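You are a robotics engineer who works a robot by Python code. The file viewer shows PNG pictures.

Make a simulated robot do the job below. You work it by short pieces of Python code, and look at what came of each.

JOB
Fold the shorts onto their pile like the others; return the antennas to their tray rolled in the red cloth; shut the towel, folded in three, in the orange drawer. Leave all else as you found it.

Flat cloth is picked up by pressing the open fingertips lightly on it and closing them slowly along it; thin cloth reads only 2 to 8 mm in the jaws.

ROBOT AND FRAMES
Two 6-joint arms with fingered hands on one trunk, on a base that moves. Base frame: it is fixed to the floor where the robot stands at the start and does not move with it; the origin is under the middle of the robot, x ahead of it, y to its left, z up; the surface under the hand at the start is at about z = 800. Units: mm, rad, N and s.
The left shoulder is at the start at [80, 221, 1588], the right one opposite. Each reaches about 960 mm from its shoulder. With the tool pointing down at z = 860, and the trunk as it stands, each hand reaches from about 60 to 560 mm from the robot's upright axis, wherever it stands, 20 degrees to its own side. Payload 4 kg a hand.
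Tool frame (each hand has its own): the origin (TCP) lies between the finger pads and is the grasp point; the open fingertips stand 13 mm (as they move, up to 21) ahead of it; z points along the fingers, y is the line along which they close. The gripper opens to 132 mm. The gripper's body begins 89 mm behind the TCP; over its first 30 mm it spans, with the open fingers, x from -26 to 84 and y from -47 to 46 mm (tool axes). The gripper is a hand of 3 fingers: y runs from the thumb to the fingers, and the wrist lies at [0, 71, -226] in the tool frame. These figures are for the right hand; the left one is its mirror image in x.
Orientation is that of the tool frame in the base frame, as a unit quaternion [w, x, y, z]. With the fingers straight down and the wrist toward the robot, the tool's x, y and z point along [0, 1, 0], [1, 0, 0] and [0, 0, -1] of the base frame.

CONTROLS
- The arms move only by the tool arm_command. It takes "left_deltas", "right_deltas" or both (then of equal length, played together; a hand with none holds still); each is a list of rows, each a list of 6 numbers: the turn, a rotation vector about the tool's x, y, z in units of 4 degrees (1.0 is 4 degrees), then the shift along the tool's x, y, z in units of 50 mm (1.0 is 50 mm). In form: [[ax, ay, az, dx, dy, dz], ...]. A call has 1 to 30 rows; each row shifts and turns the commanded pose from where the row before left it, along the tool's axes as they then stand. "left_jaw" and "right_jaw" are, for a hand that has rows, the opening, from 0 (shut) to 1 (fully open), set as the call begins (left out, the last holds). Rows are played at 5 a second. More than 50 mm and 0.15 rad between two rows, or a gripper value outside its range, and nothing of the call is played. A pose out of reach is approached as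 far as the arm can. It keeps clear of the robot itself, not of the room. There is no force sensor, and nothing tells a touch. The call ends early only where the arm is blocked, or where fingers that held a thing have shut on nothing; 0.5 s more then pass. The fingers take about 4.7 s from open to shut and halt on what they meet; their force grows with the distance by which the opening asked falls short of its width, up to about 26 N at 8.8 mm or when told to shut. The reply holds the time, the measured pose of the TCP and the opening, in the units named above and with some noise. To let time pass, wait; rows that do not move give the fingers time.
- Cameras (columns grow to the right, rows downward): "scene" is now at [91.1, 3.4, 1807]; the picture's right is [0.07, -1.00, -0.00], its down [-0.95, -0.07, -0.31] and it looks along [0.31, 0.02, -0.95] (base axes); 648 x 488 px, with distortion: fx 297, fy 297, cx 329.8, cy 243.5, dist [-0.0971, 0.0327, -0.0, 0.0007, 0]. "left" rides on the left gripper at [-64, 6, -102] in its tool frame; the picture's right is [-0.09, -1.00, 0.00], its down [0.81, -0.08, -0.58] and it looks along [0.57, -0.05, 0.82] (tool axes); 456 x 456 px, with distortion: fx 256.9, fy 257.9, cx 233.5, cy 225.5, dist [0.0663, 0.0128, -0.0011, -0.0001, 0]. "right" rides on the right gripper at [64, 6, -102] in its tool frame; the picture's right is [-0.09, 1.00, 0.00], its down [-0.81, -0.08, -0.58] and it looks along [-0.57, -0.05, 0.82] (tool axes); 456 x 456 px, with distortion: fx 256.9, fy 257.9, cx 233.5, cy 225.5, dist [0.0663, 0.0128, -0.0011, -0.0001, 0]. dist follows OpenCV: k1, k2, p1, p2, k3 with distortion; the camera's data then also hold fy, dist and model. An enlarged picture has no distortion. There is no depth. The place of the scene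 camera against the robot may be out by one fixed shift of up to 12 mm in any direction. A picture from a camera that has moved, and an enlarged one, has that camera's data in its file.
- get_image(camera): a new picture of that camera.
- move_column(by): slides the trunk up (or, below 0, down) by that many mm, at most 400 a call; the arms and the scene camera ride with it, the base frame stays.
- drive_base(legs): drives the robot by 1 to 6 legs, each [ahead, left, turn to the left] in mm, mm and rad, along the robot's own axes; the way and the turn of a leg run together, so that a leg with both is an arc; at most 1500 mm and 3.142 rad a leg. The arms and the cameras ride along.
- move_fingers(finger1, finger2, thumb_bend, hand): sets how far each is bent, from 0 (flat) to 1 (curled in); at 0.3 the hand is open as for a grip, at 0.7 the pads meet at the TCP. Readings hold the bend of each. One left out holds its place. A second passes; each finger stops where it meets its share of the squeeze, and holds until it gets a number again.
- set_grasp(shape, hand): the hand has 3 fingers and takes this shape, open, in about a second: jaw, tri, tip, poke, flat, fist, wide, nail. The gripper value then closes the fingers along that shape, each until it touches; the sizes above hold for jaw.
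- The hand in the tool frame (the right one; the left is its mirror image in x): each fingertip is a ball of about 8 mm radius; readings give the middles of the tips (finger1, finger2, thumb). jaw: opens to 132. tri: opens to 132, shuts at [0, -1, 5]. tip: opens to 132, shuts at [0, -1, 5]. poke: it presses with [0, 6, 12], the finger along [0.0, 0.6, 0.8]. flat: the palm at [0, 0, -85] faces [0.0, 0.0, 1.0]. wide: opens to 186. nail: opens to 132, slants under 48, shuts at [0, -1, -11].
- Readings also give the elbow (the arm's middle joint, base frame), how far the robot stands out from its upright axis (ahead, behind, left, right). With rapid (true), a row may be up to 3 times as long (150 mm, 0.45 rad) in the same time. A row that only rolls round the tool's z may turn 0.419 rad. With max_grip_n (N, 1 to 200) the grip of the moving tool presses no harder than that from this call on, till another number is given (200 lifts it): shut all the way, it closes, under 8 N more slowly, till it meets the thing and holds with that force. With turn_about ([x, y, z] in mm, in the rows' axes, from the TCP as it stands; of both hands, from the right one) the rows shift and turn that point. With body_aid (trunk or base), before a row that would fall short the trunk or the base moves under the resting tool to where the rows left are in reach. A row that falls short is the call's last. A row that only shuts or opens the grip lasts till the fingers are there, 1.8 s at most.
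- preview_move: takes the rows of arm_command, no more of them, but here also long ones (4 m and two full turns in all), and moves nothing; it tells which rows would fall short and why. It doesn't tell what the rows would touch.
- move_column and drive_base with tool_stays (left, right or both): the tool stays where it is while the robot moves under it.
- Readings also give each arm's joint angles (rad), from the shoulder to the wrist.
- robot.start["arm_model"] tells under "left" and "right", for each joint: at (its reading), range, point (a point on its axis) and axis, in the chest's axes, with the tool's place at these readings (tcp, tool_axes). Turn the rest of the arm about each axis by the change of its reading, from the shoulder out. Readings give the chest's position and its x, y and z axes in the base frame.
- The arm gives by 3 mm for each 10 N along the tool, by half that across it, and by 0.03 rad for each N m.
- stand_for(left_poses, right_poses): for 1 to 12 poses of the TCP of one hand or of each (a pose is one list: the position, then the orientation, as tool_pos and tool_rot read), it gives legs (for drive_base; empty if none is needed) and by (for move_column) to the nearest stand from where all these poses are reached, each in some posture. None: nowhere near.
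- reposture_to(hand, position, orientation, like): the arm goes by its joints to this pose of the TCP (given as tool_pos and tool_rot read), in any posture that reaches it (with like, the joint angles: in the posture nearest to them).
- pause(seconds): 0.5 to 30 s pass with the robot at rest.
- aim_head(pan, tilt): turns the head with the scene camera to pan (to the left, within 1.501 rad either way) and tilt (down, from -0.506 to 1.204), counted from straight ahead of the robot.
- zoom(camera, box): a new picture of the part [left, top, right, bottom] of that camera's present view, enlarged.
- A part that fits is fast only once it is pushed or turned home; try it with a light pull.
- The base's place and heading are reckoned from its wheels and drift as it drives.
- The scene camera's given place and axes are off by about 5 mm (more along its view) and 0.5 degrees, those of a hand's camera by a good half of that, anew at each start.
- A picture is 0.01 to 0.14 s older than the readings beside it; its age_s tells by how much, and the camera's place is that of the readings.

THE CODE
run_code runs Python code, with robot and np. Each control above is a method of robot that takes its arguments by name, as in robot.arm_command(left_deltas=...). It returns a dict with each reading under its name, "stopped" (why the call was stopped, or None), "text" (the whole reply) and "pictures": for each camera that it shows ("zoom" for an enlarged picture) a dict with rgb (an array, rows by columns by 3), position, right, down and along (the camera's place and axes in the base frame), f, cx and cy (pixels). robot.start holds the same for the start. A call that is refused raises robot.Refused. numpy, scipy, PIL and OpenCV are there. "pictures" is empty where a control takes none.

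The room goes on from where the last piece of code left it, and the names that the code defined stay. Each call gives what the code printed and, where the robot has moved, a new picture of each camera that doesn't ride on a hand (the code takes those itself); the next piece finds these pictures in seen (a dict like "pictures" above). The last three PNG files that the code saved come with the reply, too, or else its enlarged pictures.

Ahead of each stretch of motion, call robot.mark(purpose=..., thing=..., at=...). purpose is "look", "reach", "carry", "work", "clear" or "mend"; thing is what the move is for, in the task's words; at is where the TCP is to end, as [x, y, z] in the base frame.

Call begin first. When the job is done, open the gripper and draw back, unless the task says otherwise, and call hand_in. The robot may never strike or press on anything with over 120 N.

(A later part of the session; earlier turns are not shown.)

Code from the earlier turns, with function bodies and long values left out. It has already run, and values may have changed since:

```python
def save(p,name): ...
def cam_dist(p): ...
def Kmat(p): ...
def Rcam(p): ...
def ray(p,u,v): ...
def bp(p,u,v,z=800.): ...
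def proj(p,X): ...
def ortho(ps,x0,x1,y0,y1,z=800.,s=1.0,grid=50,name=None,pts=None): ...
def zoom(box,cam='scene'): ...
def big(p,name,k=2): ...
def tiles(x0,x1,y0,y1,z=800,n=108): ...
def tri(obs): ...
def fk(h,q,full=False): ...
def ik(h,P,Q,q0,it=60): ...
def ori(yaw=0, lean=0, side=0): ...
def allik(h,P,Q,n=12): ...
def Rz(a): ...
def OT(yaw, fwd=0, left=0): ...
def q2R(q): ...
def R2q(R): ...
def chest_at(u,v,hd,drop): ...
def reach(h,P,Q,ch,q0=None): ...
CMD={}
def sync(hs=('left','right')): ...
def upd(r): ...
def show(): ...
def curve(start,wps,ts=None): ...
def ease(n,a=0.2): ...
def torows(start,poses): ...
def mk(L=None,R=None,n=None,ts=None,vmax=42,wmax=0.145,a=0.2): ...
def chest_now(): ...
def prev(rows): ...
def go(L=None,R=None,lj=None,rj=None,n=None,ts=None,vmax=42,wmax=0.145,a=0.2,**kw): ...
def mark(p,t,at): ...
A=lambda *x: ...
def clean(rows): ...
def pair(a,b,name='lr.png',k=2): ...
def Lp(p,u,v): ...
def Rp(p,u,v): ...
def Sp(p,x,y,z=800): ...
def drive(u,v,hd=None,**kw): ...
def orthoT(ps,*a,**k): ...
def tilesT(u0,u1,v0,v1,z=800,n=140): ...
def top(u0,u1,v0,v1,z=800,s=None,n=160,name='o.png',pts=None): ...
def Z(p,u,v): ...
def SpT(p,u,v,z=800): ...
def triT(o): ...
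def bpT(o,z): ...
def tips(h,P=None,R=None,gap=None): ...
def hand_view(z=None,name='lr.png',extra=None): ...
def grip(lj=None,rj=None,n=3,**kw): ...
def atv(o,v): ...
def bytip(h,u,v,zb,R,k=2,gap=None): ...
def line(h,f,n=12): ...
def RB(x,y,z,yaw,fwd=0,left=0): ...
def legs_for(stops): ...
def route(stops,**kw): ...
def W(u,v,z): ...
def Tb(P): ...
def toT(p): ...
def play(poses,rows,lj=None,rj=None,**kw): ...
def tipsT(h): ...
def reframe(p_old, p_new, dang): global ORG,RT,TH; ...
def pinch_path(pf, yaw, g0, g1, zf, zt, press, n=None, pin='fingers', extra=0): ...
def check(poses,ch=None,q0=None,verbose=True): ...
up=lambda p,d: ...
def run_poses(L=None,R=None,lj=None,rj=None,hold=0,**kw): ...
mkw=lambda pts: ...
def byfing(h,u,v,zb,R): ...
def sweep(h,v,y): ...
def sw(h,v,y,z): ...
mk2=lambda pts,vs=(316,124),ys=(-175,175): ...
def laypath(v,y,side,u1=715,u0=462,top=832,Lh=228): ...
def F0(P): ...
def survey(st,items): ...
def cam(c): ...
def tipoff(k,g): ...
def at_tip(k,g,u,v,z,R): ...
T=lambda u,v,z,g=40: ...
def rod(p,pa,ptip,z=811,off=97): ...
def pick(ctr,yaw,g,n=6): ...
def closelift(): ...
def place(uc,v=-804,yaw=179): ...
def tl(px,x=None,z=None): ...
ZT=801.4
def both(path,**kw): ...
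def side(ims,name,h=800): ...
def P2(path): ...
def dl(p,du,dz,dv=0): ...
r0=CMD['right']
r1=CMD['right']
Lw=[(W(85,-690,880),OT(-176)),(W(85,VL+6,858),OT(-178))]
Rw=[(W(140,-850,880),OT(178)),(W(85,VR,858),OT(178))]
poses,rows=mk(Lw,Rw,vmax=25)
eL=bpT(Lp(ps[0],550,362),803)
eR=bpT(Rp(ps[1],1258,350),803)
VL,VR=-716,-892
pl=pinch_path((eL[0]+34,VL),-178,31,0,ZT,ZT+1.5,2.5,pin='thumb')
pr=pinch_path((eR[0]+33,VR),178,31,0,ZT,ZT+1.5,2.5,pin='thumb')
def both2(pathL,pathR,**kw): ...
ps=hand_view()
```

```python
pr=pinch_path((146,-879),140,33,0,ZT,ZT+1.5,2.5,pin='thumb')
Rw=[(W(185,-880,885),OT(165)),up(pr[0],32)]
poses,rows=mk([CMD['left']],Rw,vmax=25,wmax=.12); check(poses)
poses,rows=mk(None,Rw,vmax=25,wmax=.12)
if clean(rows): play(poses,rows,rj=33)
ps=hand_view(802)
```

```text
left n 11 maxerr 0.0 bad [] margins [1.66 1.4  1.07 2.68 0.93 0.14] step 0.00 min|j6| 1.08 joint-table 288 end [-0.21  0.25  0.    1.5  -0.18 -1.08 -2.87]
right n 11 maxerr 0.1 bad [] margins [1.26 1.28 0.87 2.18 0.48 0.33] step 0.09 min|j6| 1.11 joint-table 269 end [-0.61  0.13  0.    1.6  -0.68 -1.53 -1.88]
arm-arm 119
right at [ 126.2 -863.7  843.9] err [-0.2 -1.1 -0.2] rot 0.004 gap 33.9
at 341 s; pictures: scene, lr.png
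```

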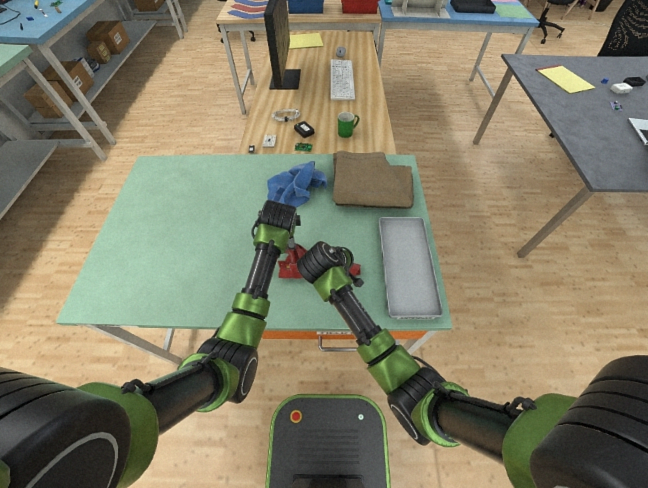

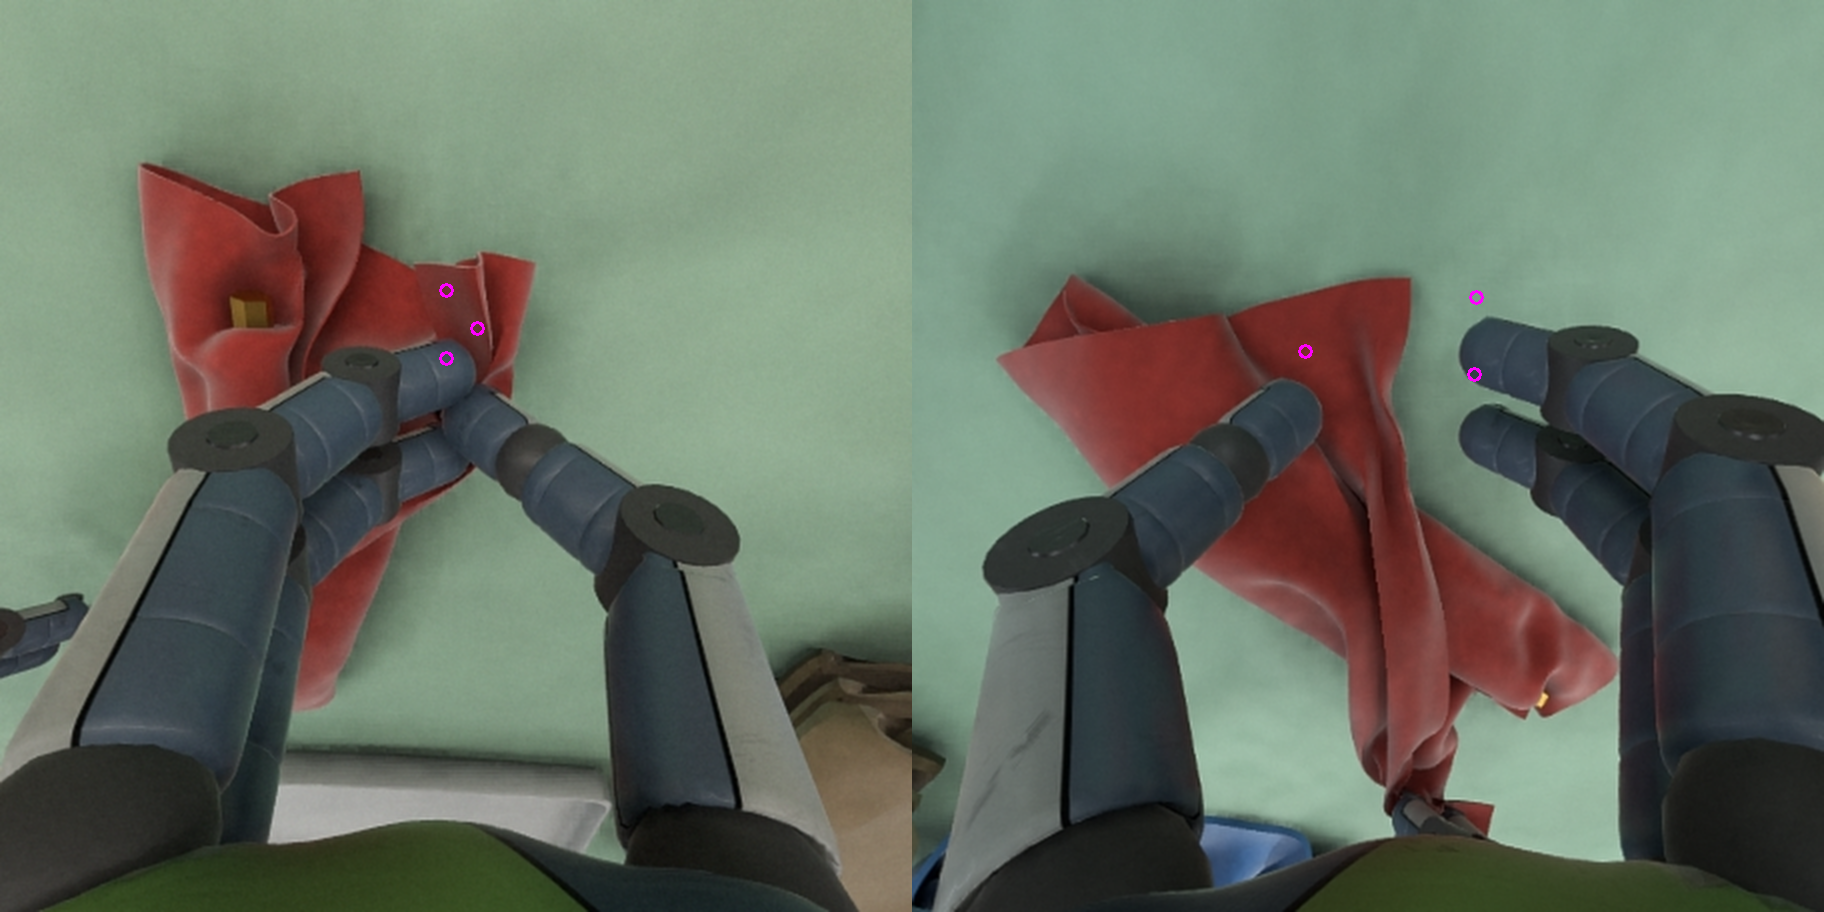

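```python
pr=pinch_path((151,-878),140,32,0,ZT,ZT+1.5,2.5,pin='thumb')
go(None,[pr[0]],n=4)
run_poses(None,pr[1:],rj=0,hold=3)
print(tipsT('right'))
go(None,[(W(152,-880,845),OT(146))],n=3,rj=0)
ps=hand_view()
```

```text
right at [ 130.9 -863.2  814.3] err [-0.9 -1.3  2.2] rot 0.002 gap 34.4
right at [ 144.6 -872.9  815.5] err [ 0.6 -0.8  3.4] rot 0.003 gap 0.0
[[ 133.1 -878.   808.7]
 [ 148.1 -860.5  810.1]
 [ 149.5 -876.7  810.6]]
right at [ 152.  -881.9  844.7] err [ 0.  -1.9 -0.3] rot 0.006 gap 0.0
at 347 s; pictures: scene, lr.png
```

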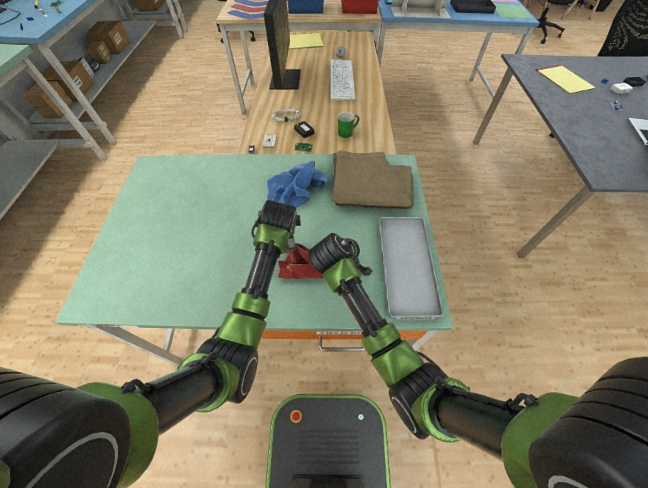

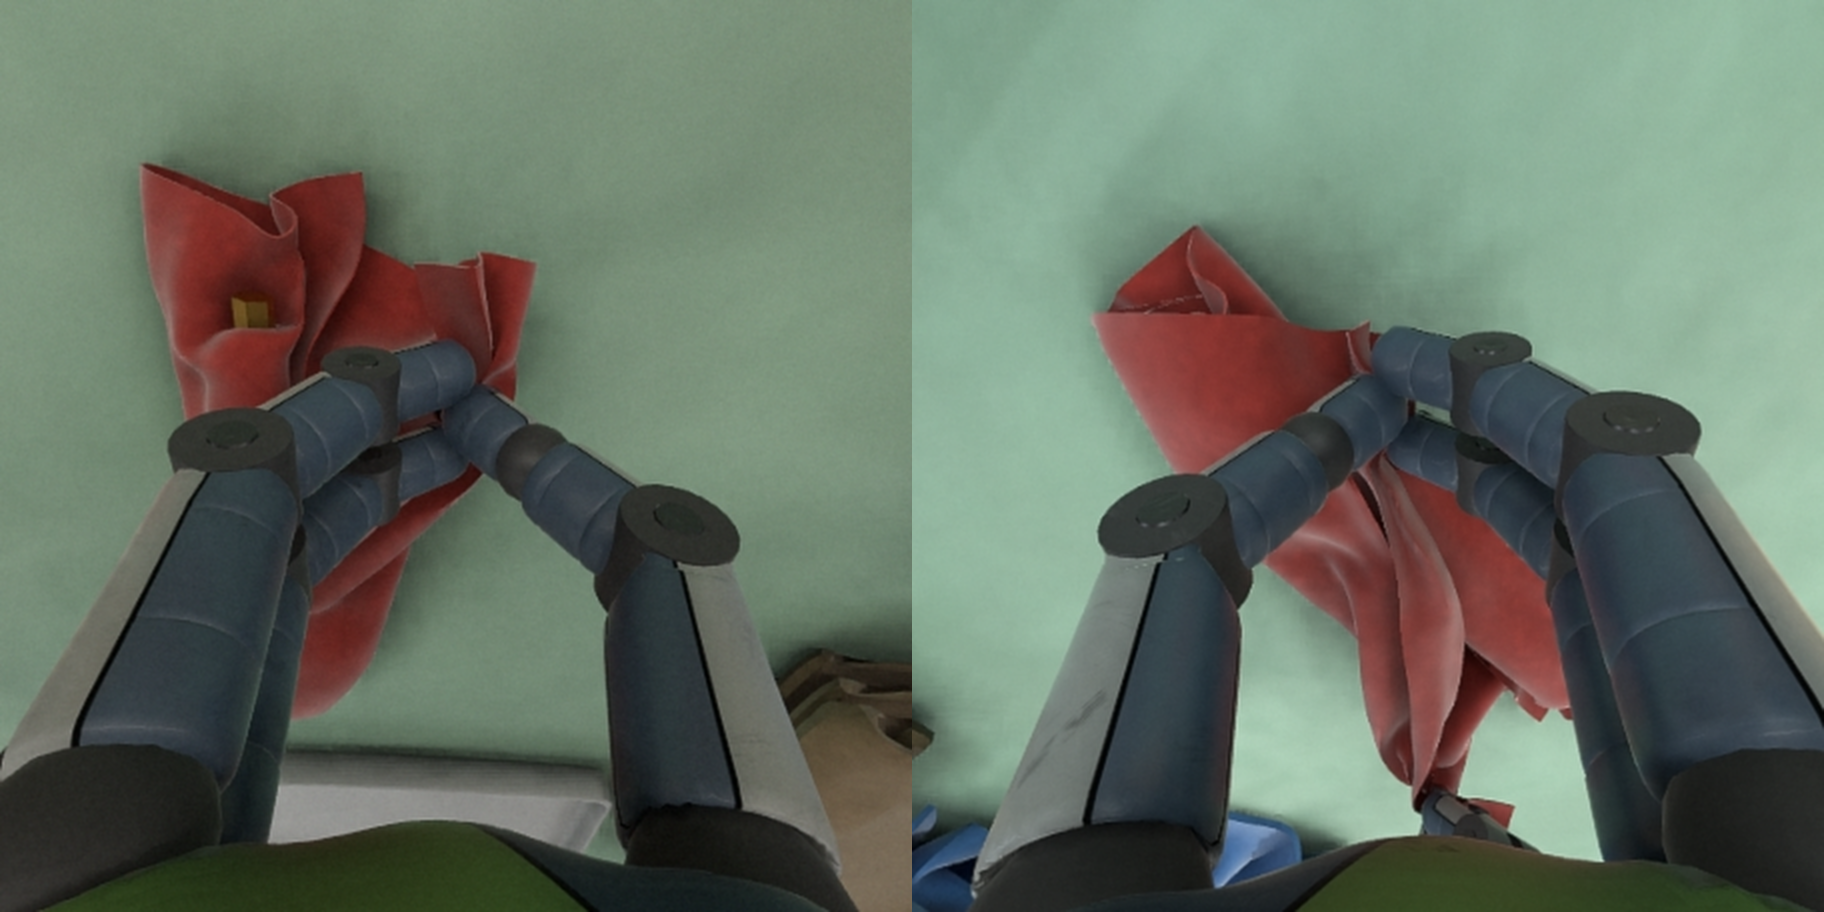

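```python
Lw=[(W(258,VL,862),OT(-178)),(W(275,VL,852),OT(-178)),(W(292,VL,832),OT(-178))]
Rw=[(W(205,-905,885),OT(160)),(W(272,-915,868),OT(174)),(W(318,-918,832),OT(178))]
poses,rows=mk(Lw,Rw,vmax=22,wmax=.1,ts=[.38,.72,1]); check(poses)
if clean(rows): play(poses,rows,lj=0,rj=0)
ps=hand_view()
t=top(100,380,-1000,-620,z=810,name='o.png',s=3.5,n=110)
```

```text
left n 12 maxerr 0.1 bad [] margins [1.66 1.41 1.07 2.68 0.93 0.13] step 0.05 min|j6| 0.93 joint-table 258 end [-0.19  0.37  0.    1.24 -0.18 -0.93 -2.86]
right n 12 maxerr 0.0 bad [] margins [1.35 1.3  0.93 2.25 0.59 0.25] step 0.11 min|j6| 0.89 joint-table 258 end [-0.27  0.49  0.    1.06 -0.25 -0.89 -2.75]
arm-arm 141
left at [ 292.5 -716.3  832.3] err [ 0.5 -0.3  0.3] rot 0.005 gap 0.0
right at [ 317.8 -919.2  832.4] err [-0.2 -1.2  0.4] rot 0.005 gap 0.0
at 354 s; pictures: scene, lr.png, o.png
```

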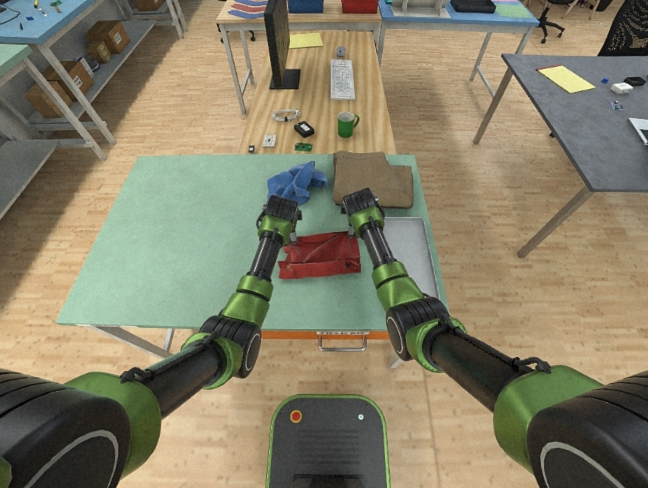

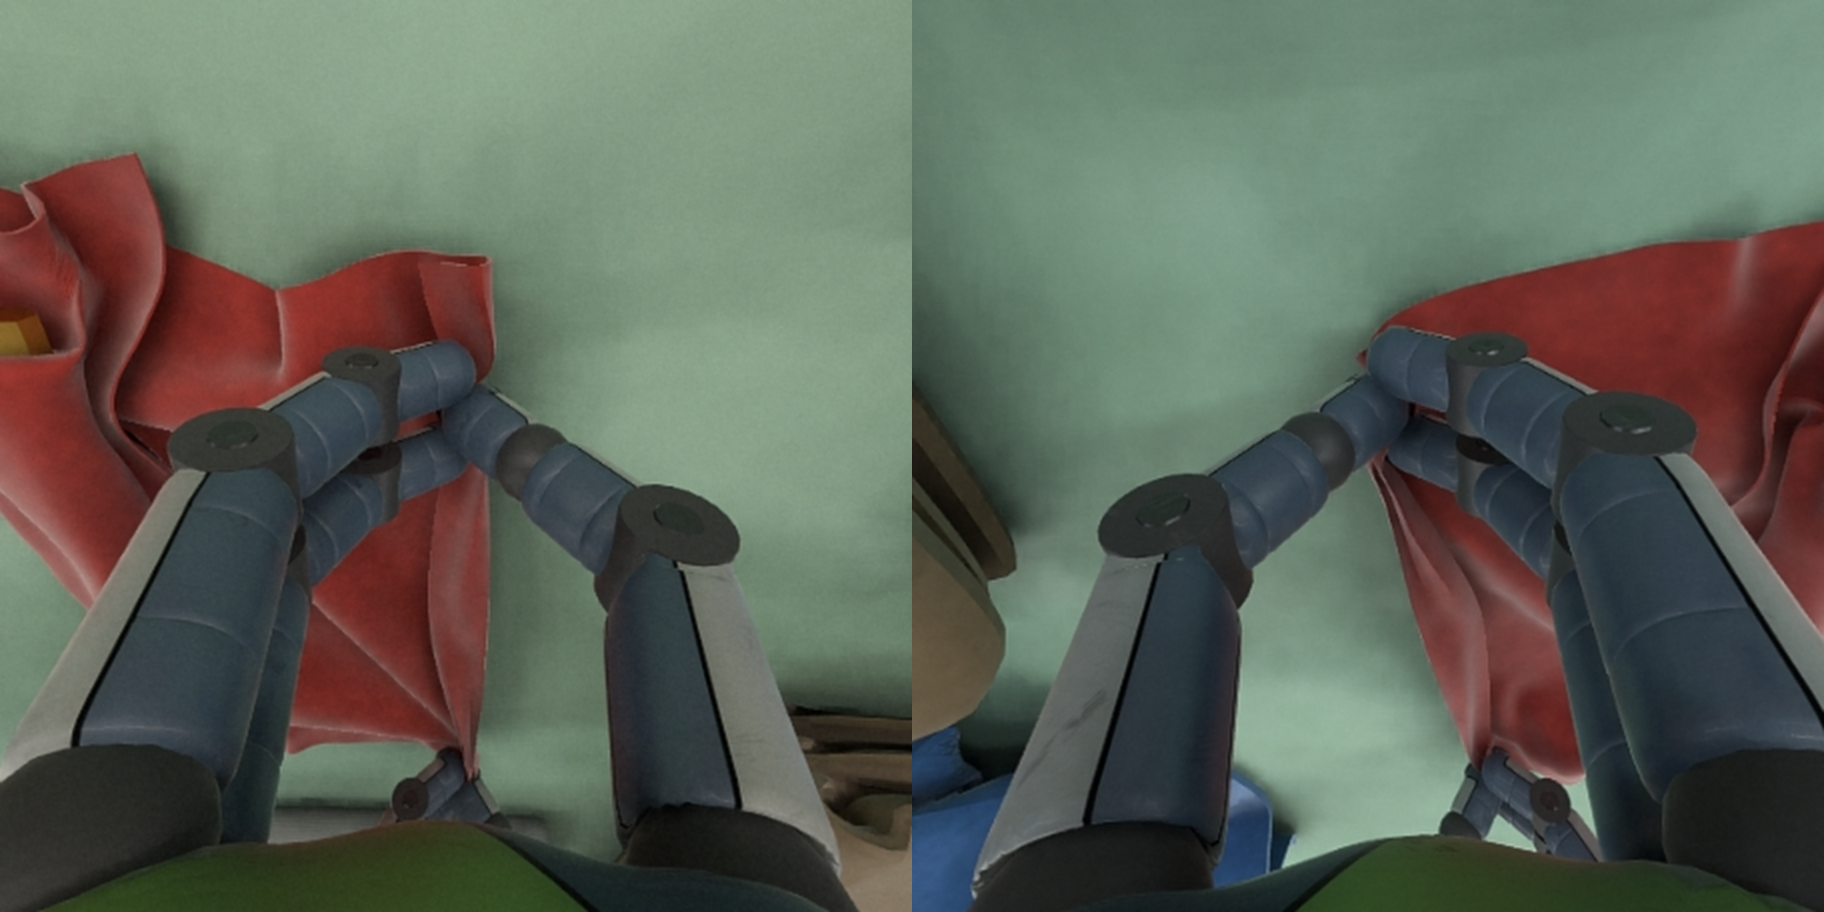

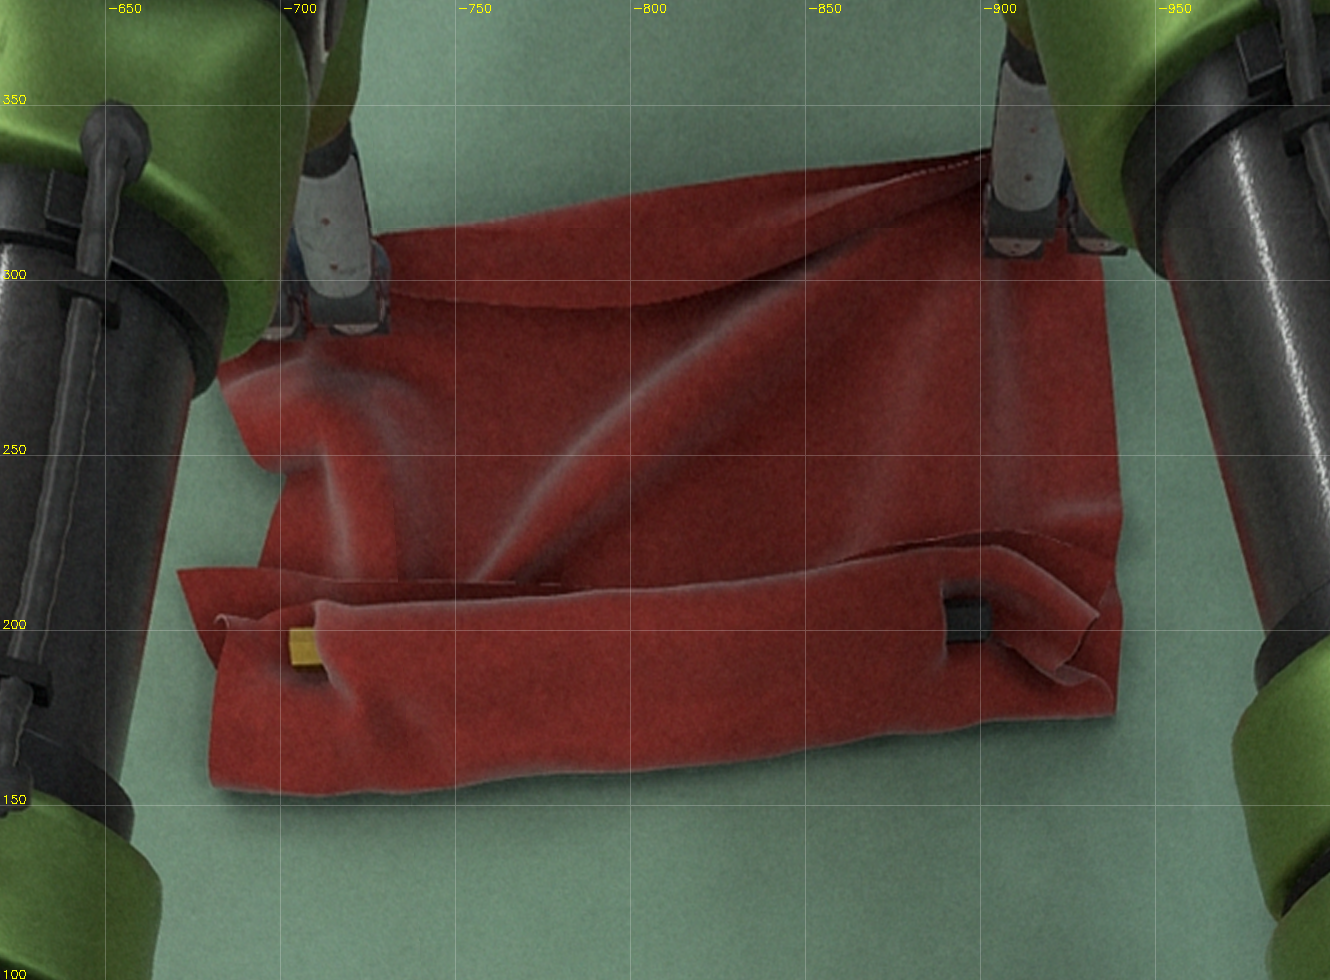

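```python
a=zoom([0,60,200,260],'left'); b=zoom([296,100,456,300],'right')
side([a,b],'a.png',900)
t=top(130,270,-960,-660,z=810,name='o.png',s=5,n=110)
```

```text
at 354 s; pictures: a.png, o.png
```

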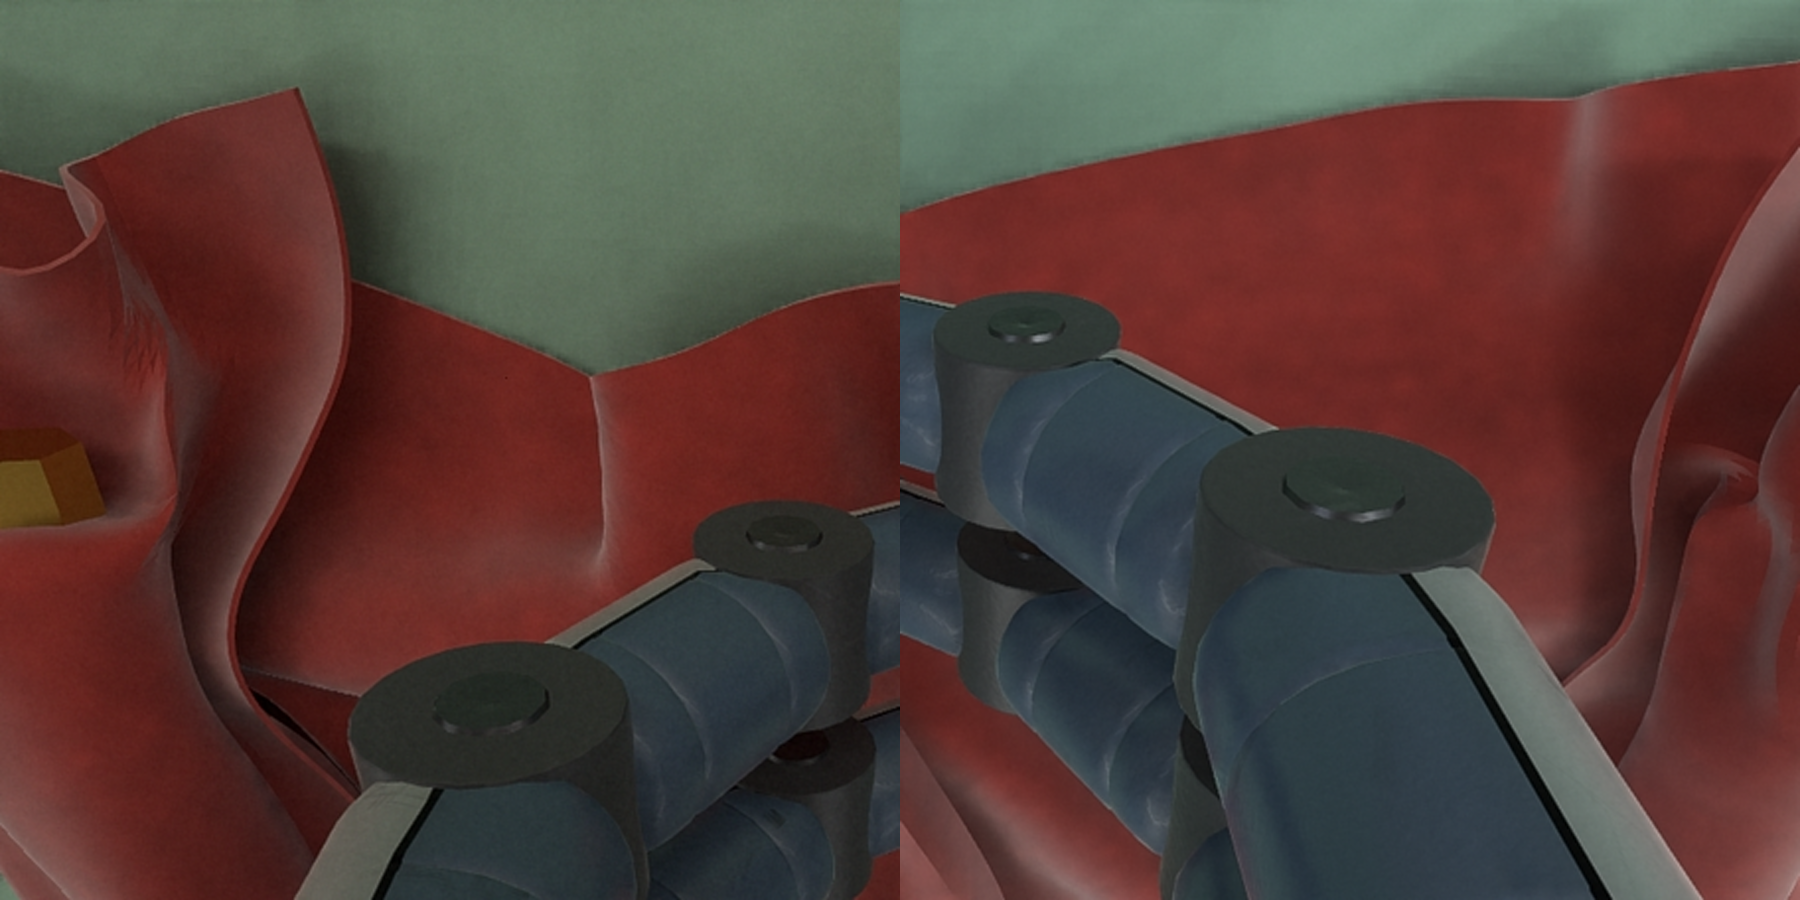

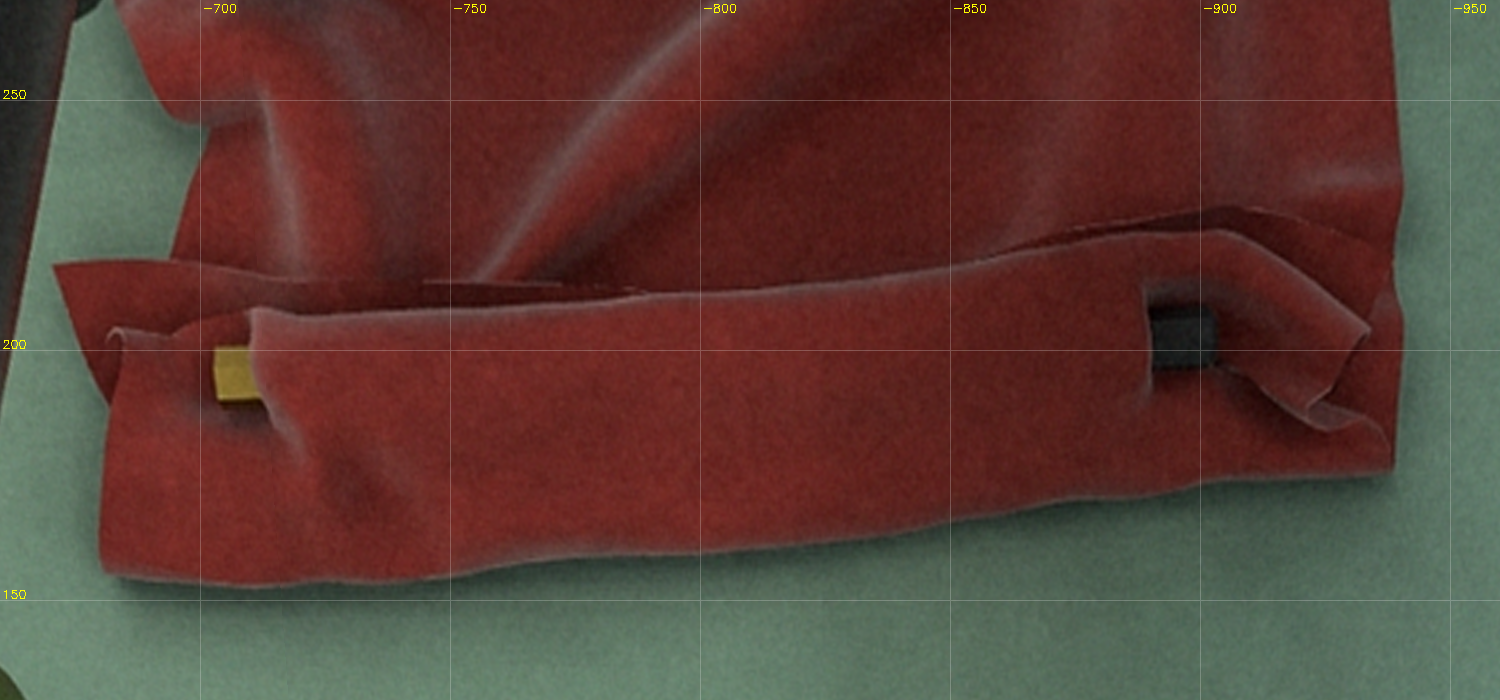

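```python
mark('mend','red cloth: separate the caught antenna',W(200,-900,955))
Lw=[(W(258,VL,890),OT(-178,-3)),(W(192,VL,935),OT(-178,0))]
Rw=[(W(278,-906,908),OT(178,-3)),(W(202,-900,958),OT(178,0))]
poses,rows=mk(Lw,Rw,vmax=20,wmax=.1); check(poses)
if clean(rows): play(poses,rows,lj=0,rj=0)
ps=hand_view()
t=top(80,330,-1000,-620,z=810,name='o.png',s=3.5,n=110)
```

```text
left n 11 maxerr 0.0 bad [] margins [1.63 1.29 0.7  2.68 0.68 0.11] step 0.07 min|j6| 0.96 joint-table 264 end [-0.24  0.14  0.    1.86 -0.18 -1.33 -2.89]
right n 11 maxerr 0.1 bad [] margins [1.49 1.39 0.75 2.6  0.61 0.21] step 0.08 min|j6| 0.92 joint-table 265 end [-0.38  0.23  0.    1.81 -0.26 -1.4  -2.77]
arm-arm 181
left at [ 193.  -716.4  935.5] err [ 1.  -0.4  0.5] rot 0.005 gap 0.0
right at [ 201.7 -901.6  957.9] err [-0.3 -1.6 -0.1] rot 0.002 gap 0.0
at 362 s; pictures: scene, lr.png, o.png
```

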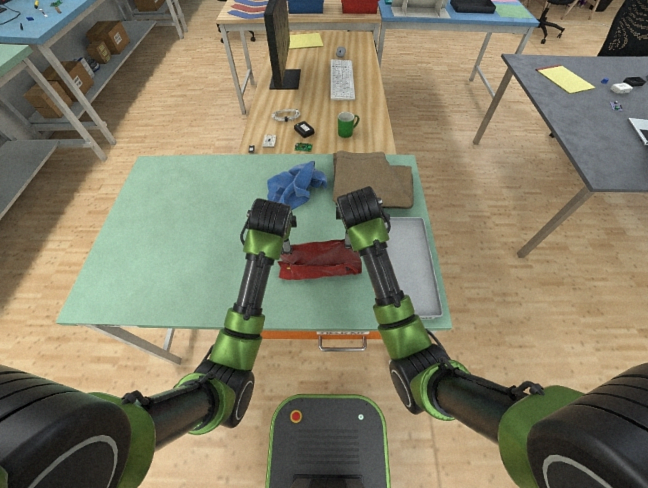

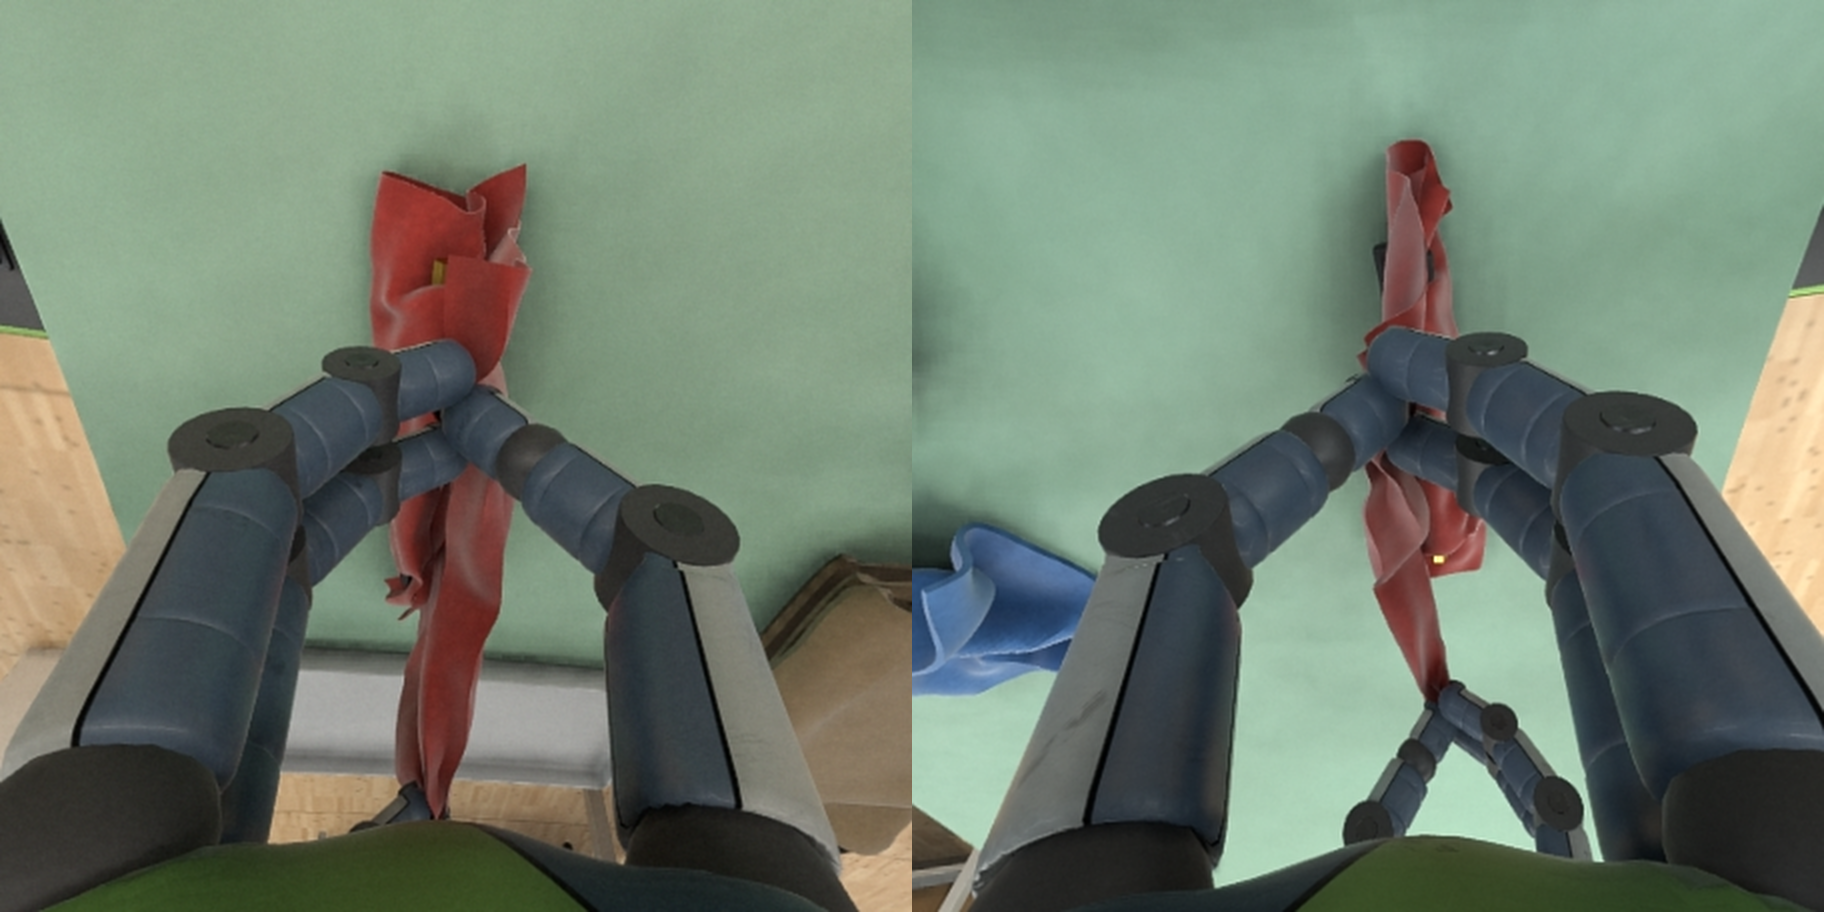

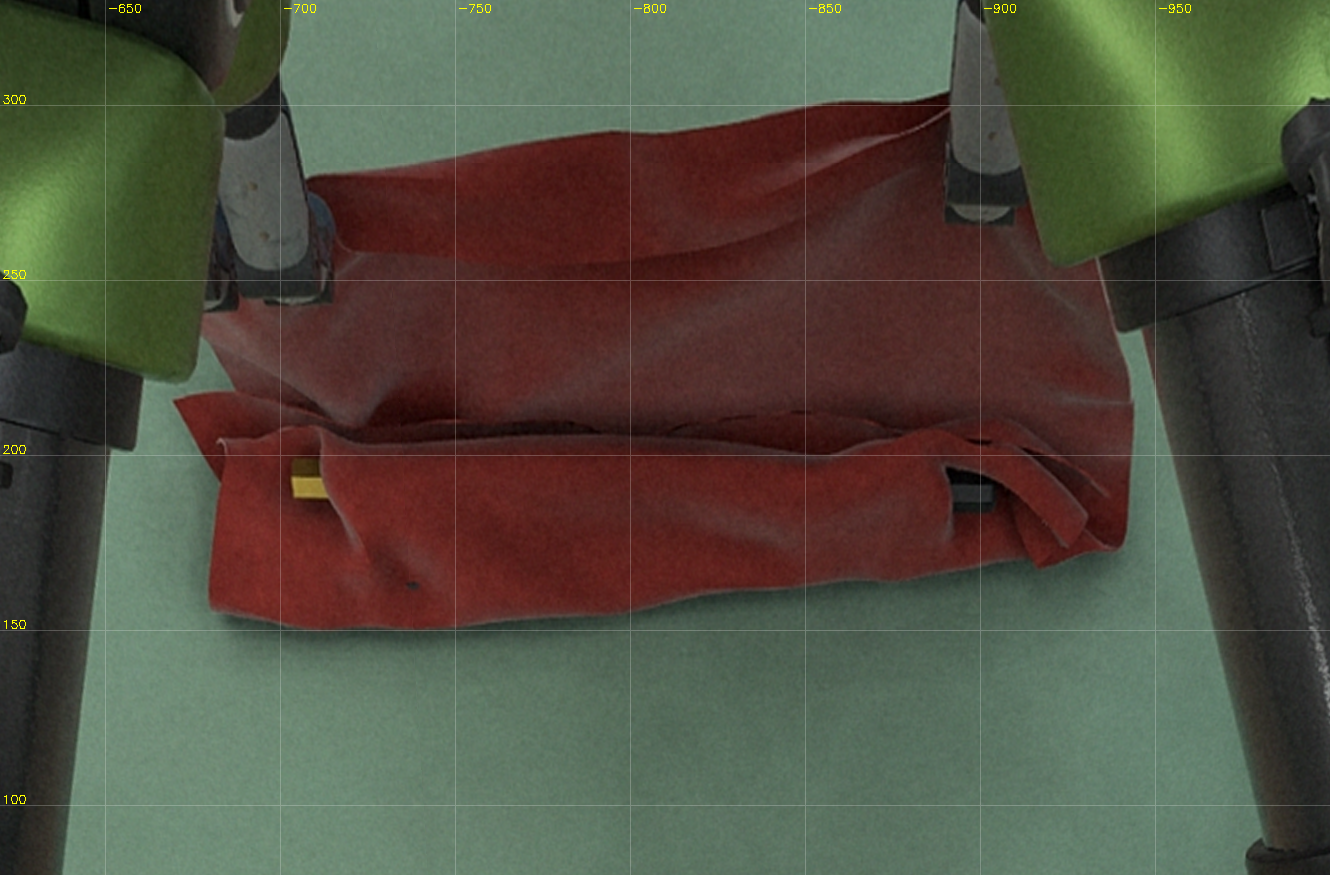

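```python
Lw=[(W(168,VL,982),OT(-178,0))]
Rw=[(W(178,-900,998),OT(178,0))]
poses,rows=mk(Lw,Rw,vmax=10,wmax=.1); check(poses)
if clean(rows): play(poses,rows,lj=0,rj=0)
ps=hand_view()
t=top(80,330,-1000,-620,z=810,name='o.png',s=3.5,n=110)
```

```text
left n 7 maxerr 0.1 bad [] margins [1.61 1.29 0.55 2.68 0.53 0.1 ] step 0.03 min|j6| 1.34 joint-table 319 end [-0.25  0.14  0.    2.02 -0.19 -1.48 -2.9 ]
right n 7 maxerr 0.1 bad [] margins [1.47 1.38 0.62 2.59 0.48 0.21] step 0.02 min|j6| 1.41 joint-table 311 end [-0.39  0.23  0.    1.95 -0.27 -1.53 -2.79]
arm-arm 180
left at [ 168.5 -716.8  982.4] err [ 0.5 -0.8  0.4] rot 0.004 gap 0.0
right at [ 177.7 -901.1  997.8] err [-0.3 -1.1 -0.2] rot 0.002 gap 0.0
at 372 s; pictures: scene, lr.png, o.png
```

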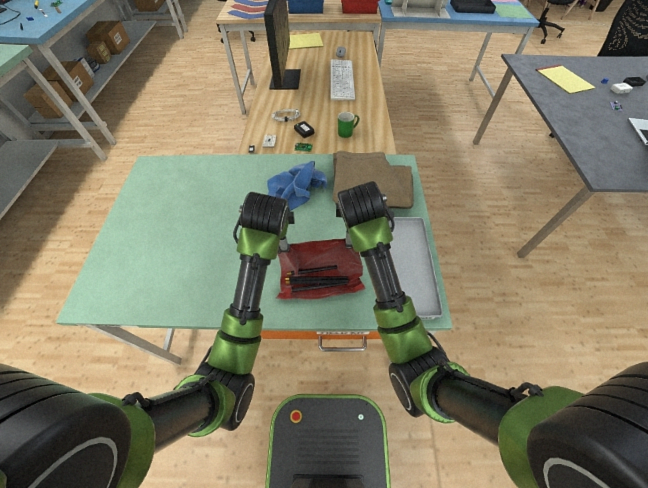

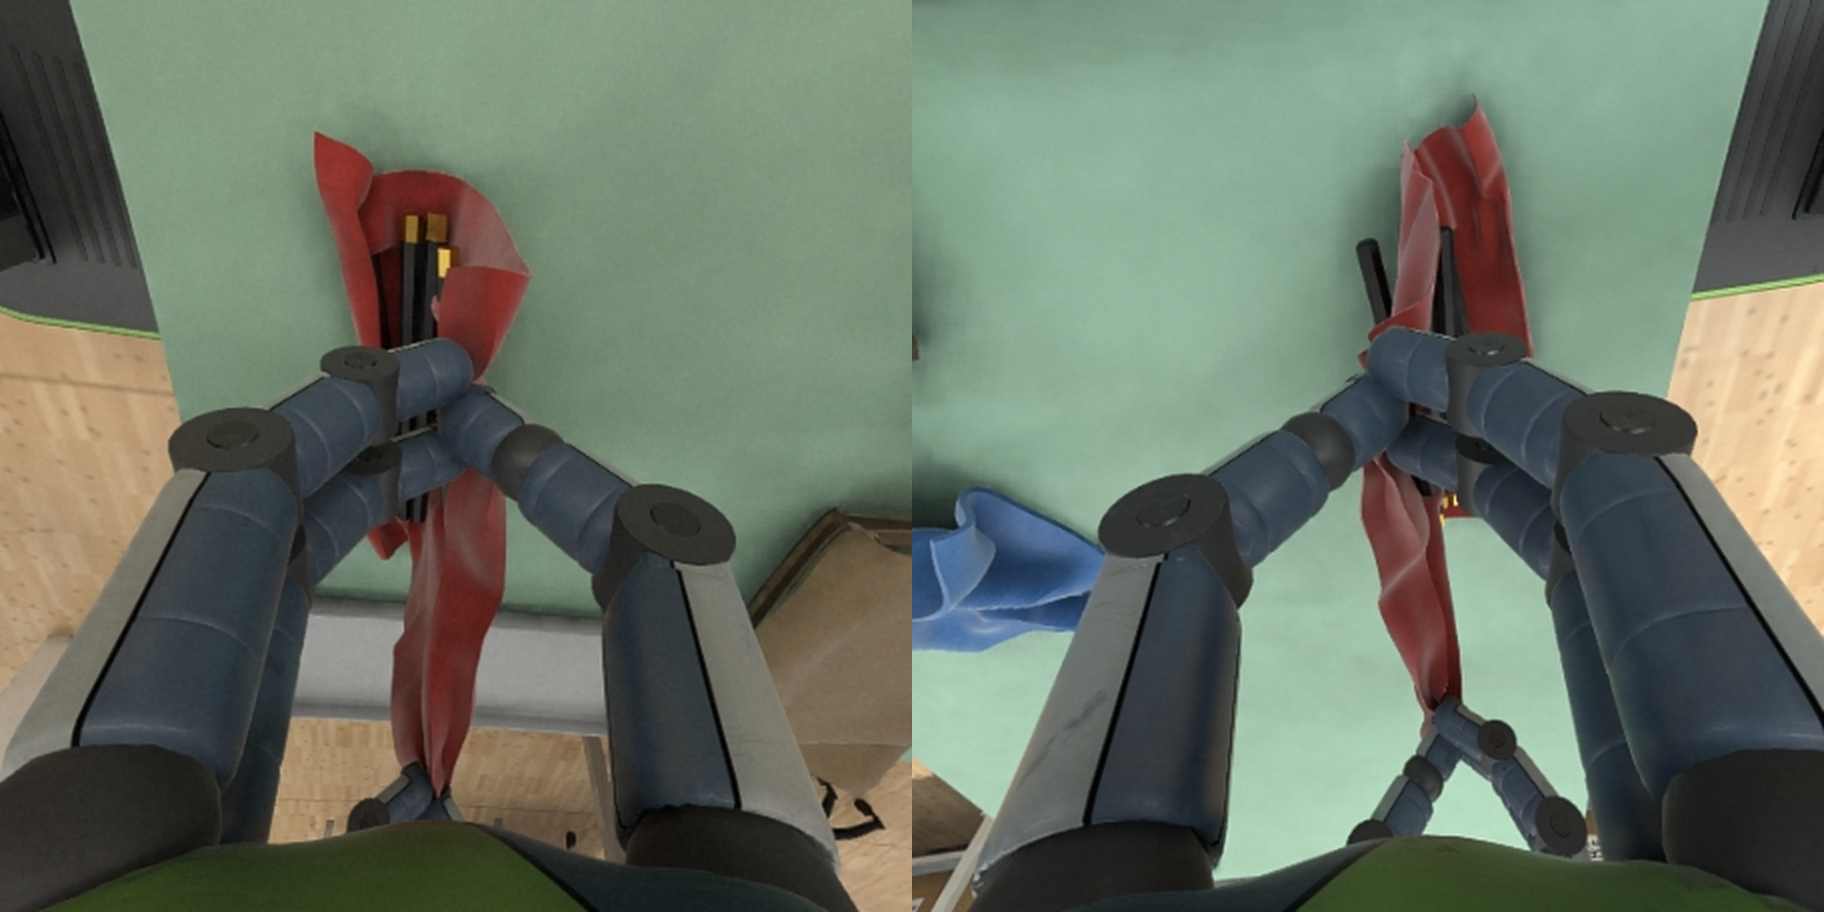

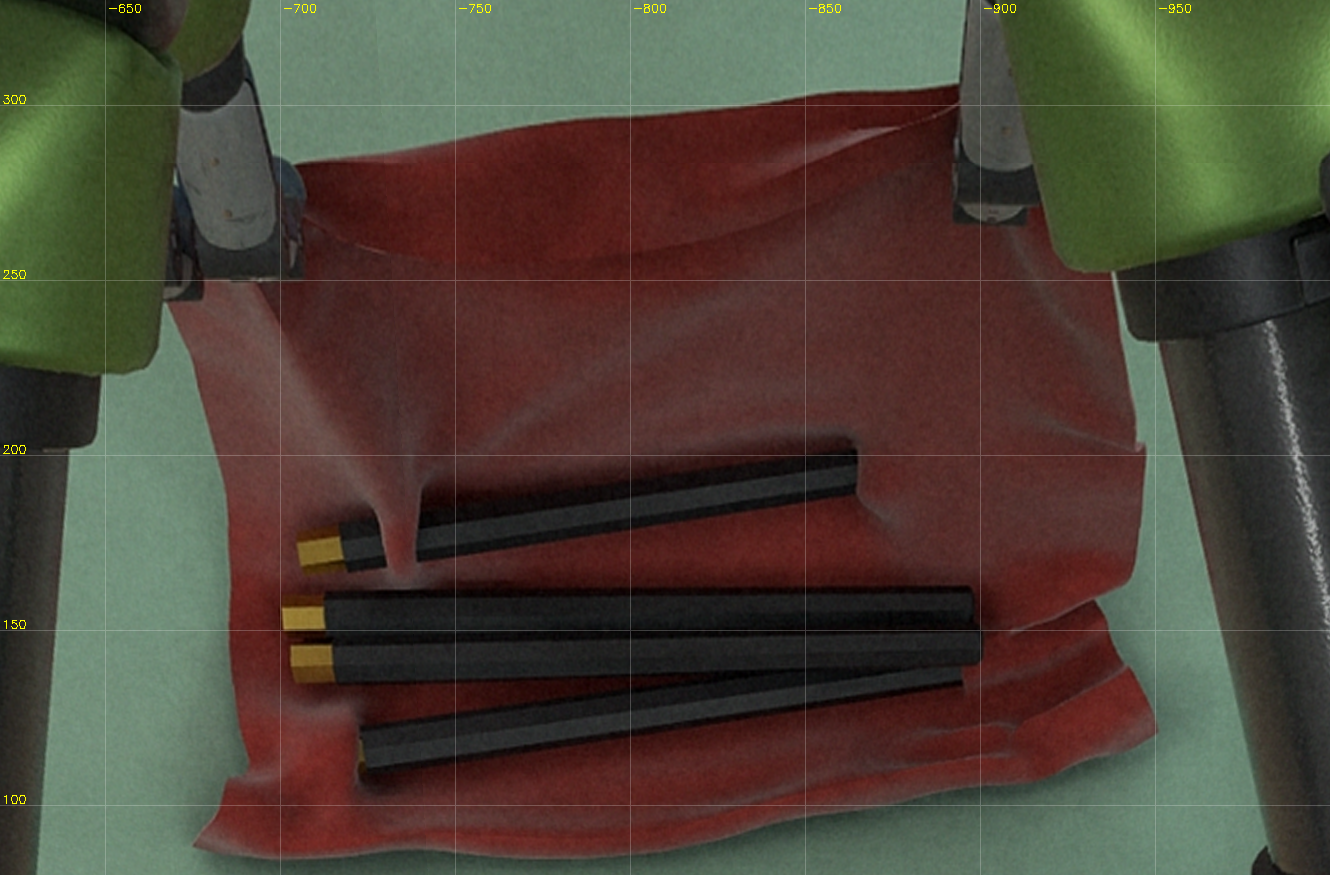

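```python
Lw=[(W(215,VL,950),OT(-178,0)),(W(275,VL,890),OT(-178,0)),(W(322,VL+4,824),OT(-178,0))]
Rw=[(W(230,-903,965),OT(178,0)),(W(293,-912,898),OT(178,0)),(W(345,-922,824),OT(178,0))]
poses,rows=mk(Lw,Rw,vmax=26,wmax=.1); check(poses)
if clean(rows): play(poses,rows,lj=0,rj=0)
l1,r1=CMD['left'],CMD['right']
run_poses([dl(l1,*d) for d in((3,0),(6,0),(9,1),(12,4),(13,14),(10,28))],[dl(r1,*d) for d in((3,0),(6,0),(9,1),(12,4),(13,14),(10,28))],lj=26,rj=26)
ps=hand_view()
t=top(60,380,-1000,-620,z=807,name='o.png',s=3.5,n=110)
```

```text
left n 12 maxerr 0.1 bad [] margins [1.62 1.3  0.57 2.68 0.54 0.1 ] step 0.11 min|j6| 0.86 joint-table 250 end [-0.18  0.47  0.    1.06 -0.18 -0.86 -2.86]
right n 12 maxerr 0.0 bad [] margins [1.48 1.39 0.65 2.6  0.5  0.21] step 0.13 min|j6| 0.79 joint-table 250 end [-0.25  0.59  0.    0.86 -0.25 -0.79 -2.74]
arm-arm 181
left at [ 323.4 -714.9  824.6] err [ 1.4 -2.9  0.6] rot 0.007 gap 0.0
right at [ 345.  -921.9  824.3] err [0.  0.1 0.3] rot 0.003 gap 0.0
left at [ 332.4 -712.7  852.2] err [ 0.4 -0.7  0.2] rot 0.005 gap 26.9
right at [ 354.8 -923.5  852.3] err [-0.2 -1.5  0.3] rot 0.004 gap 26.3
at 380 s; pictures: scene, lr.png, o.png
```

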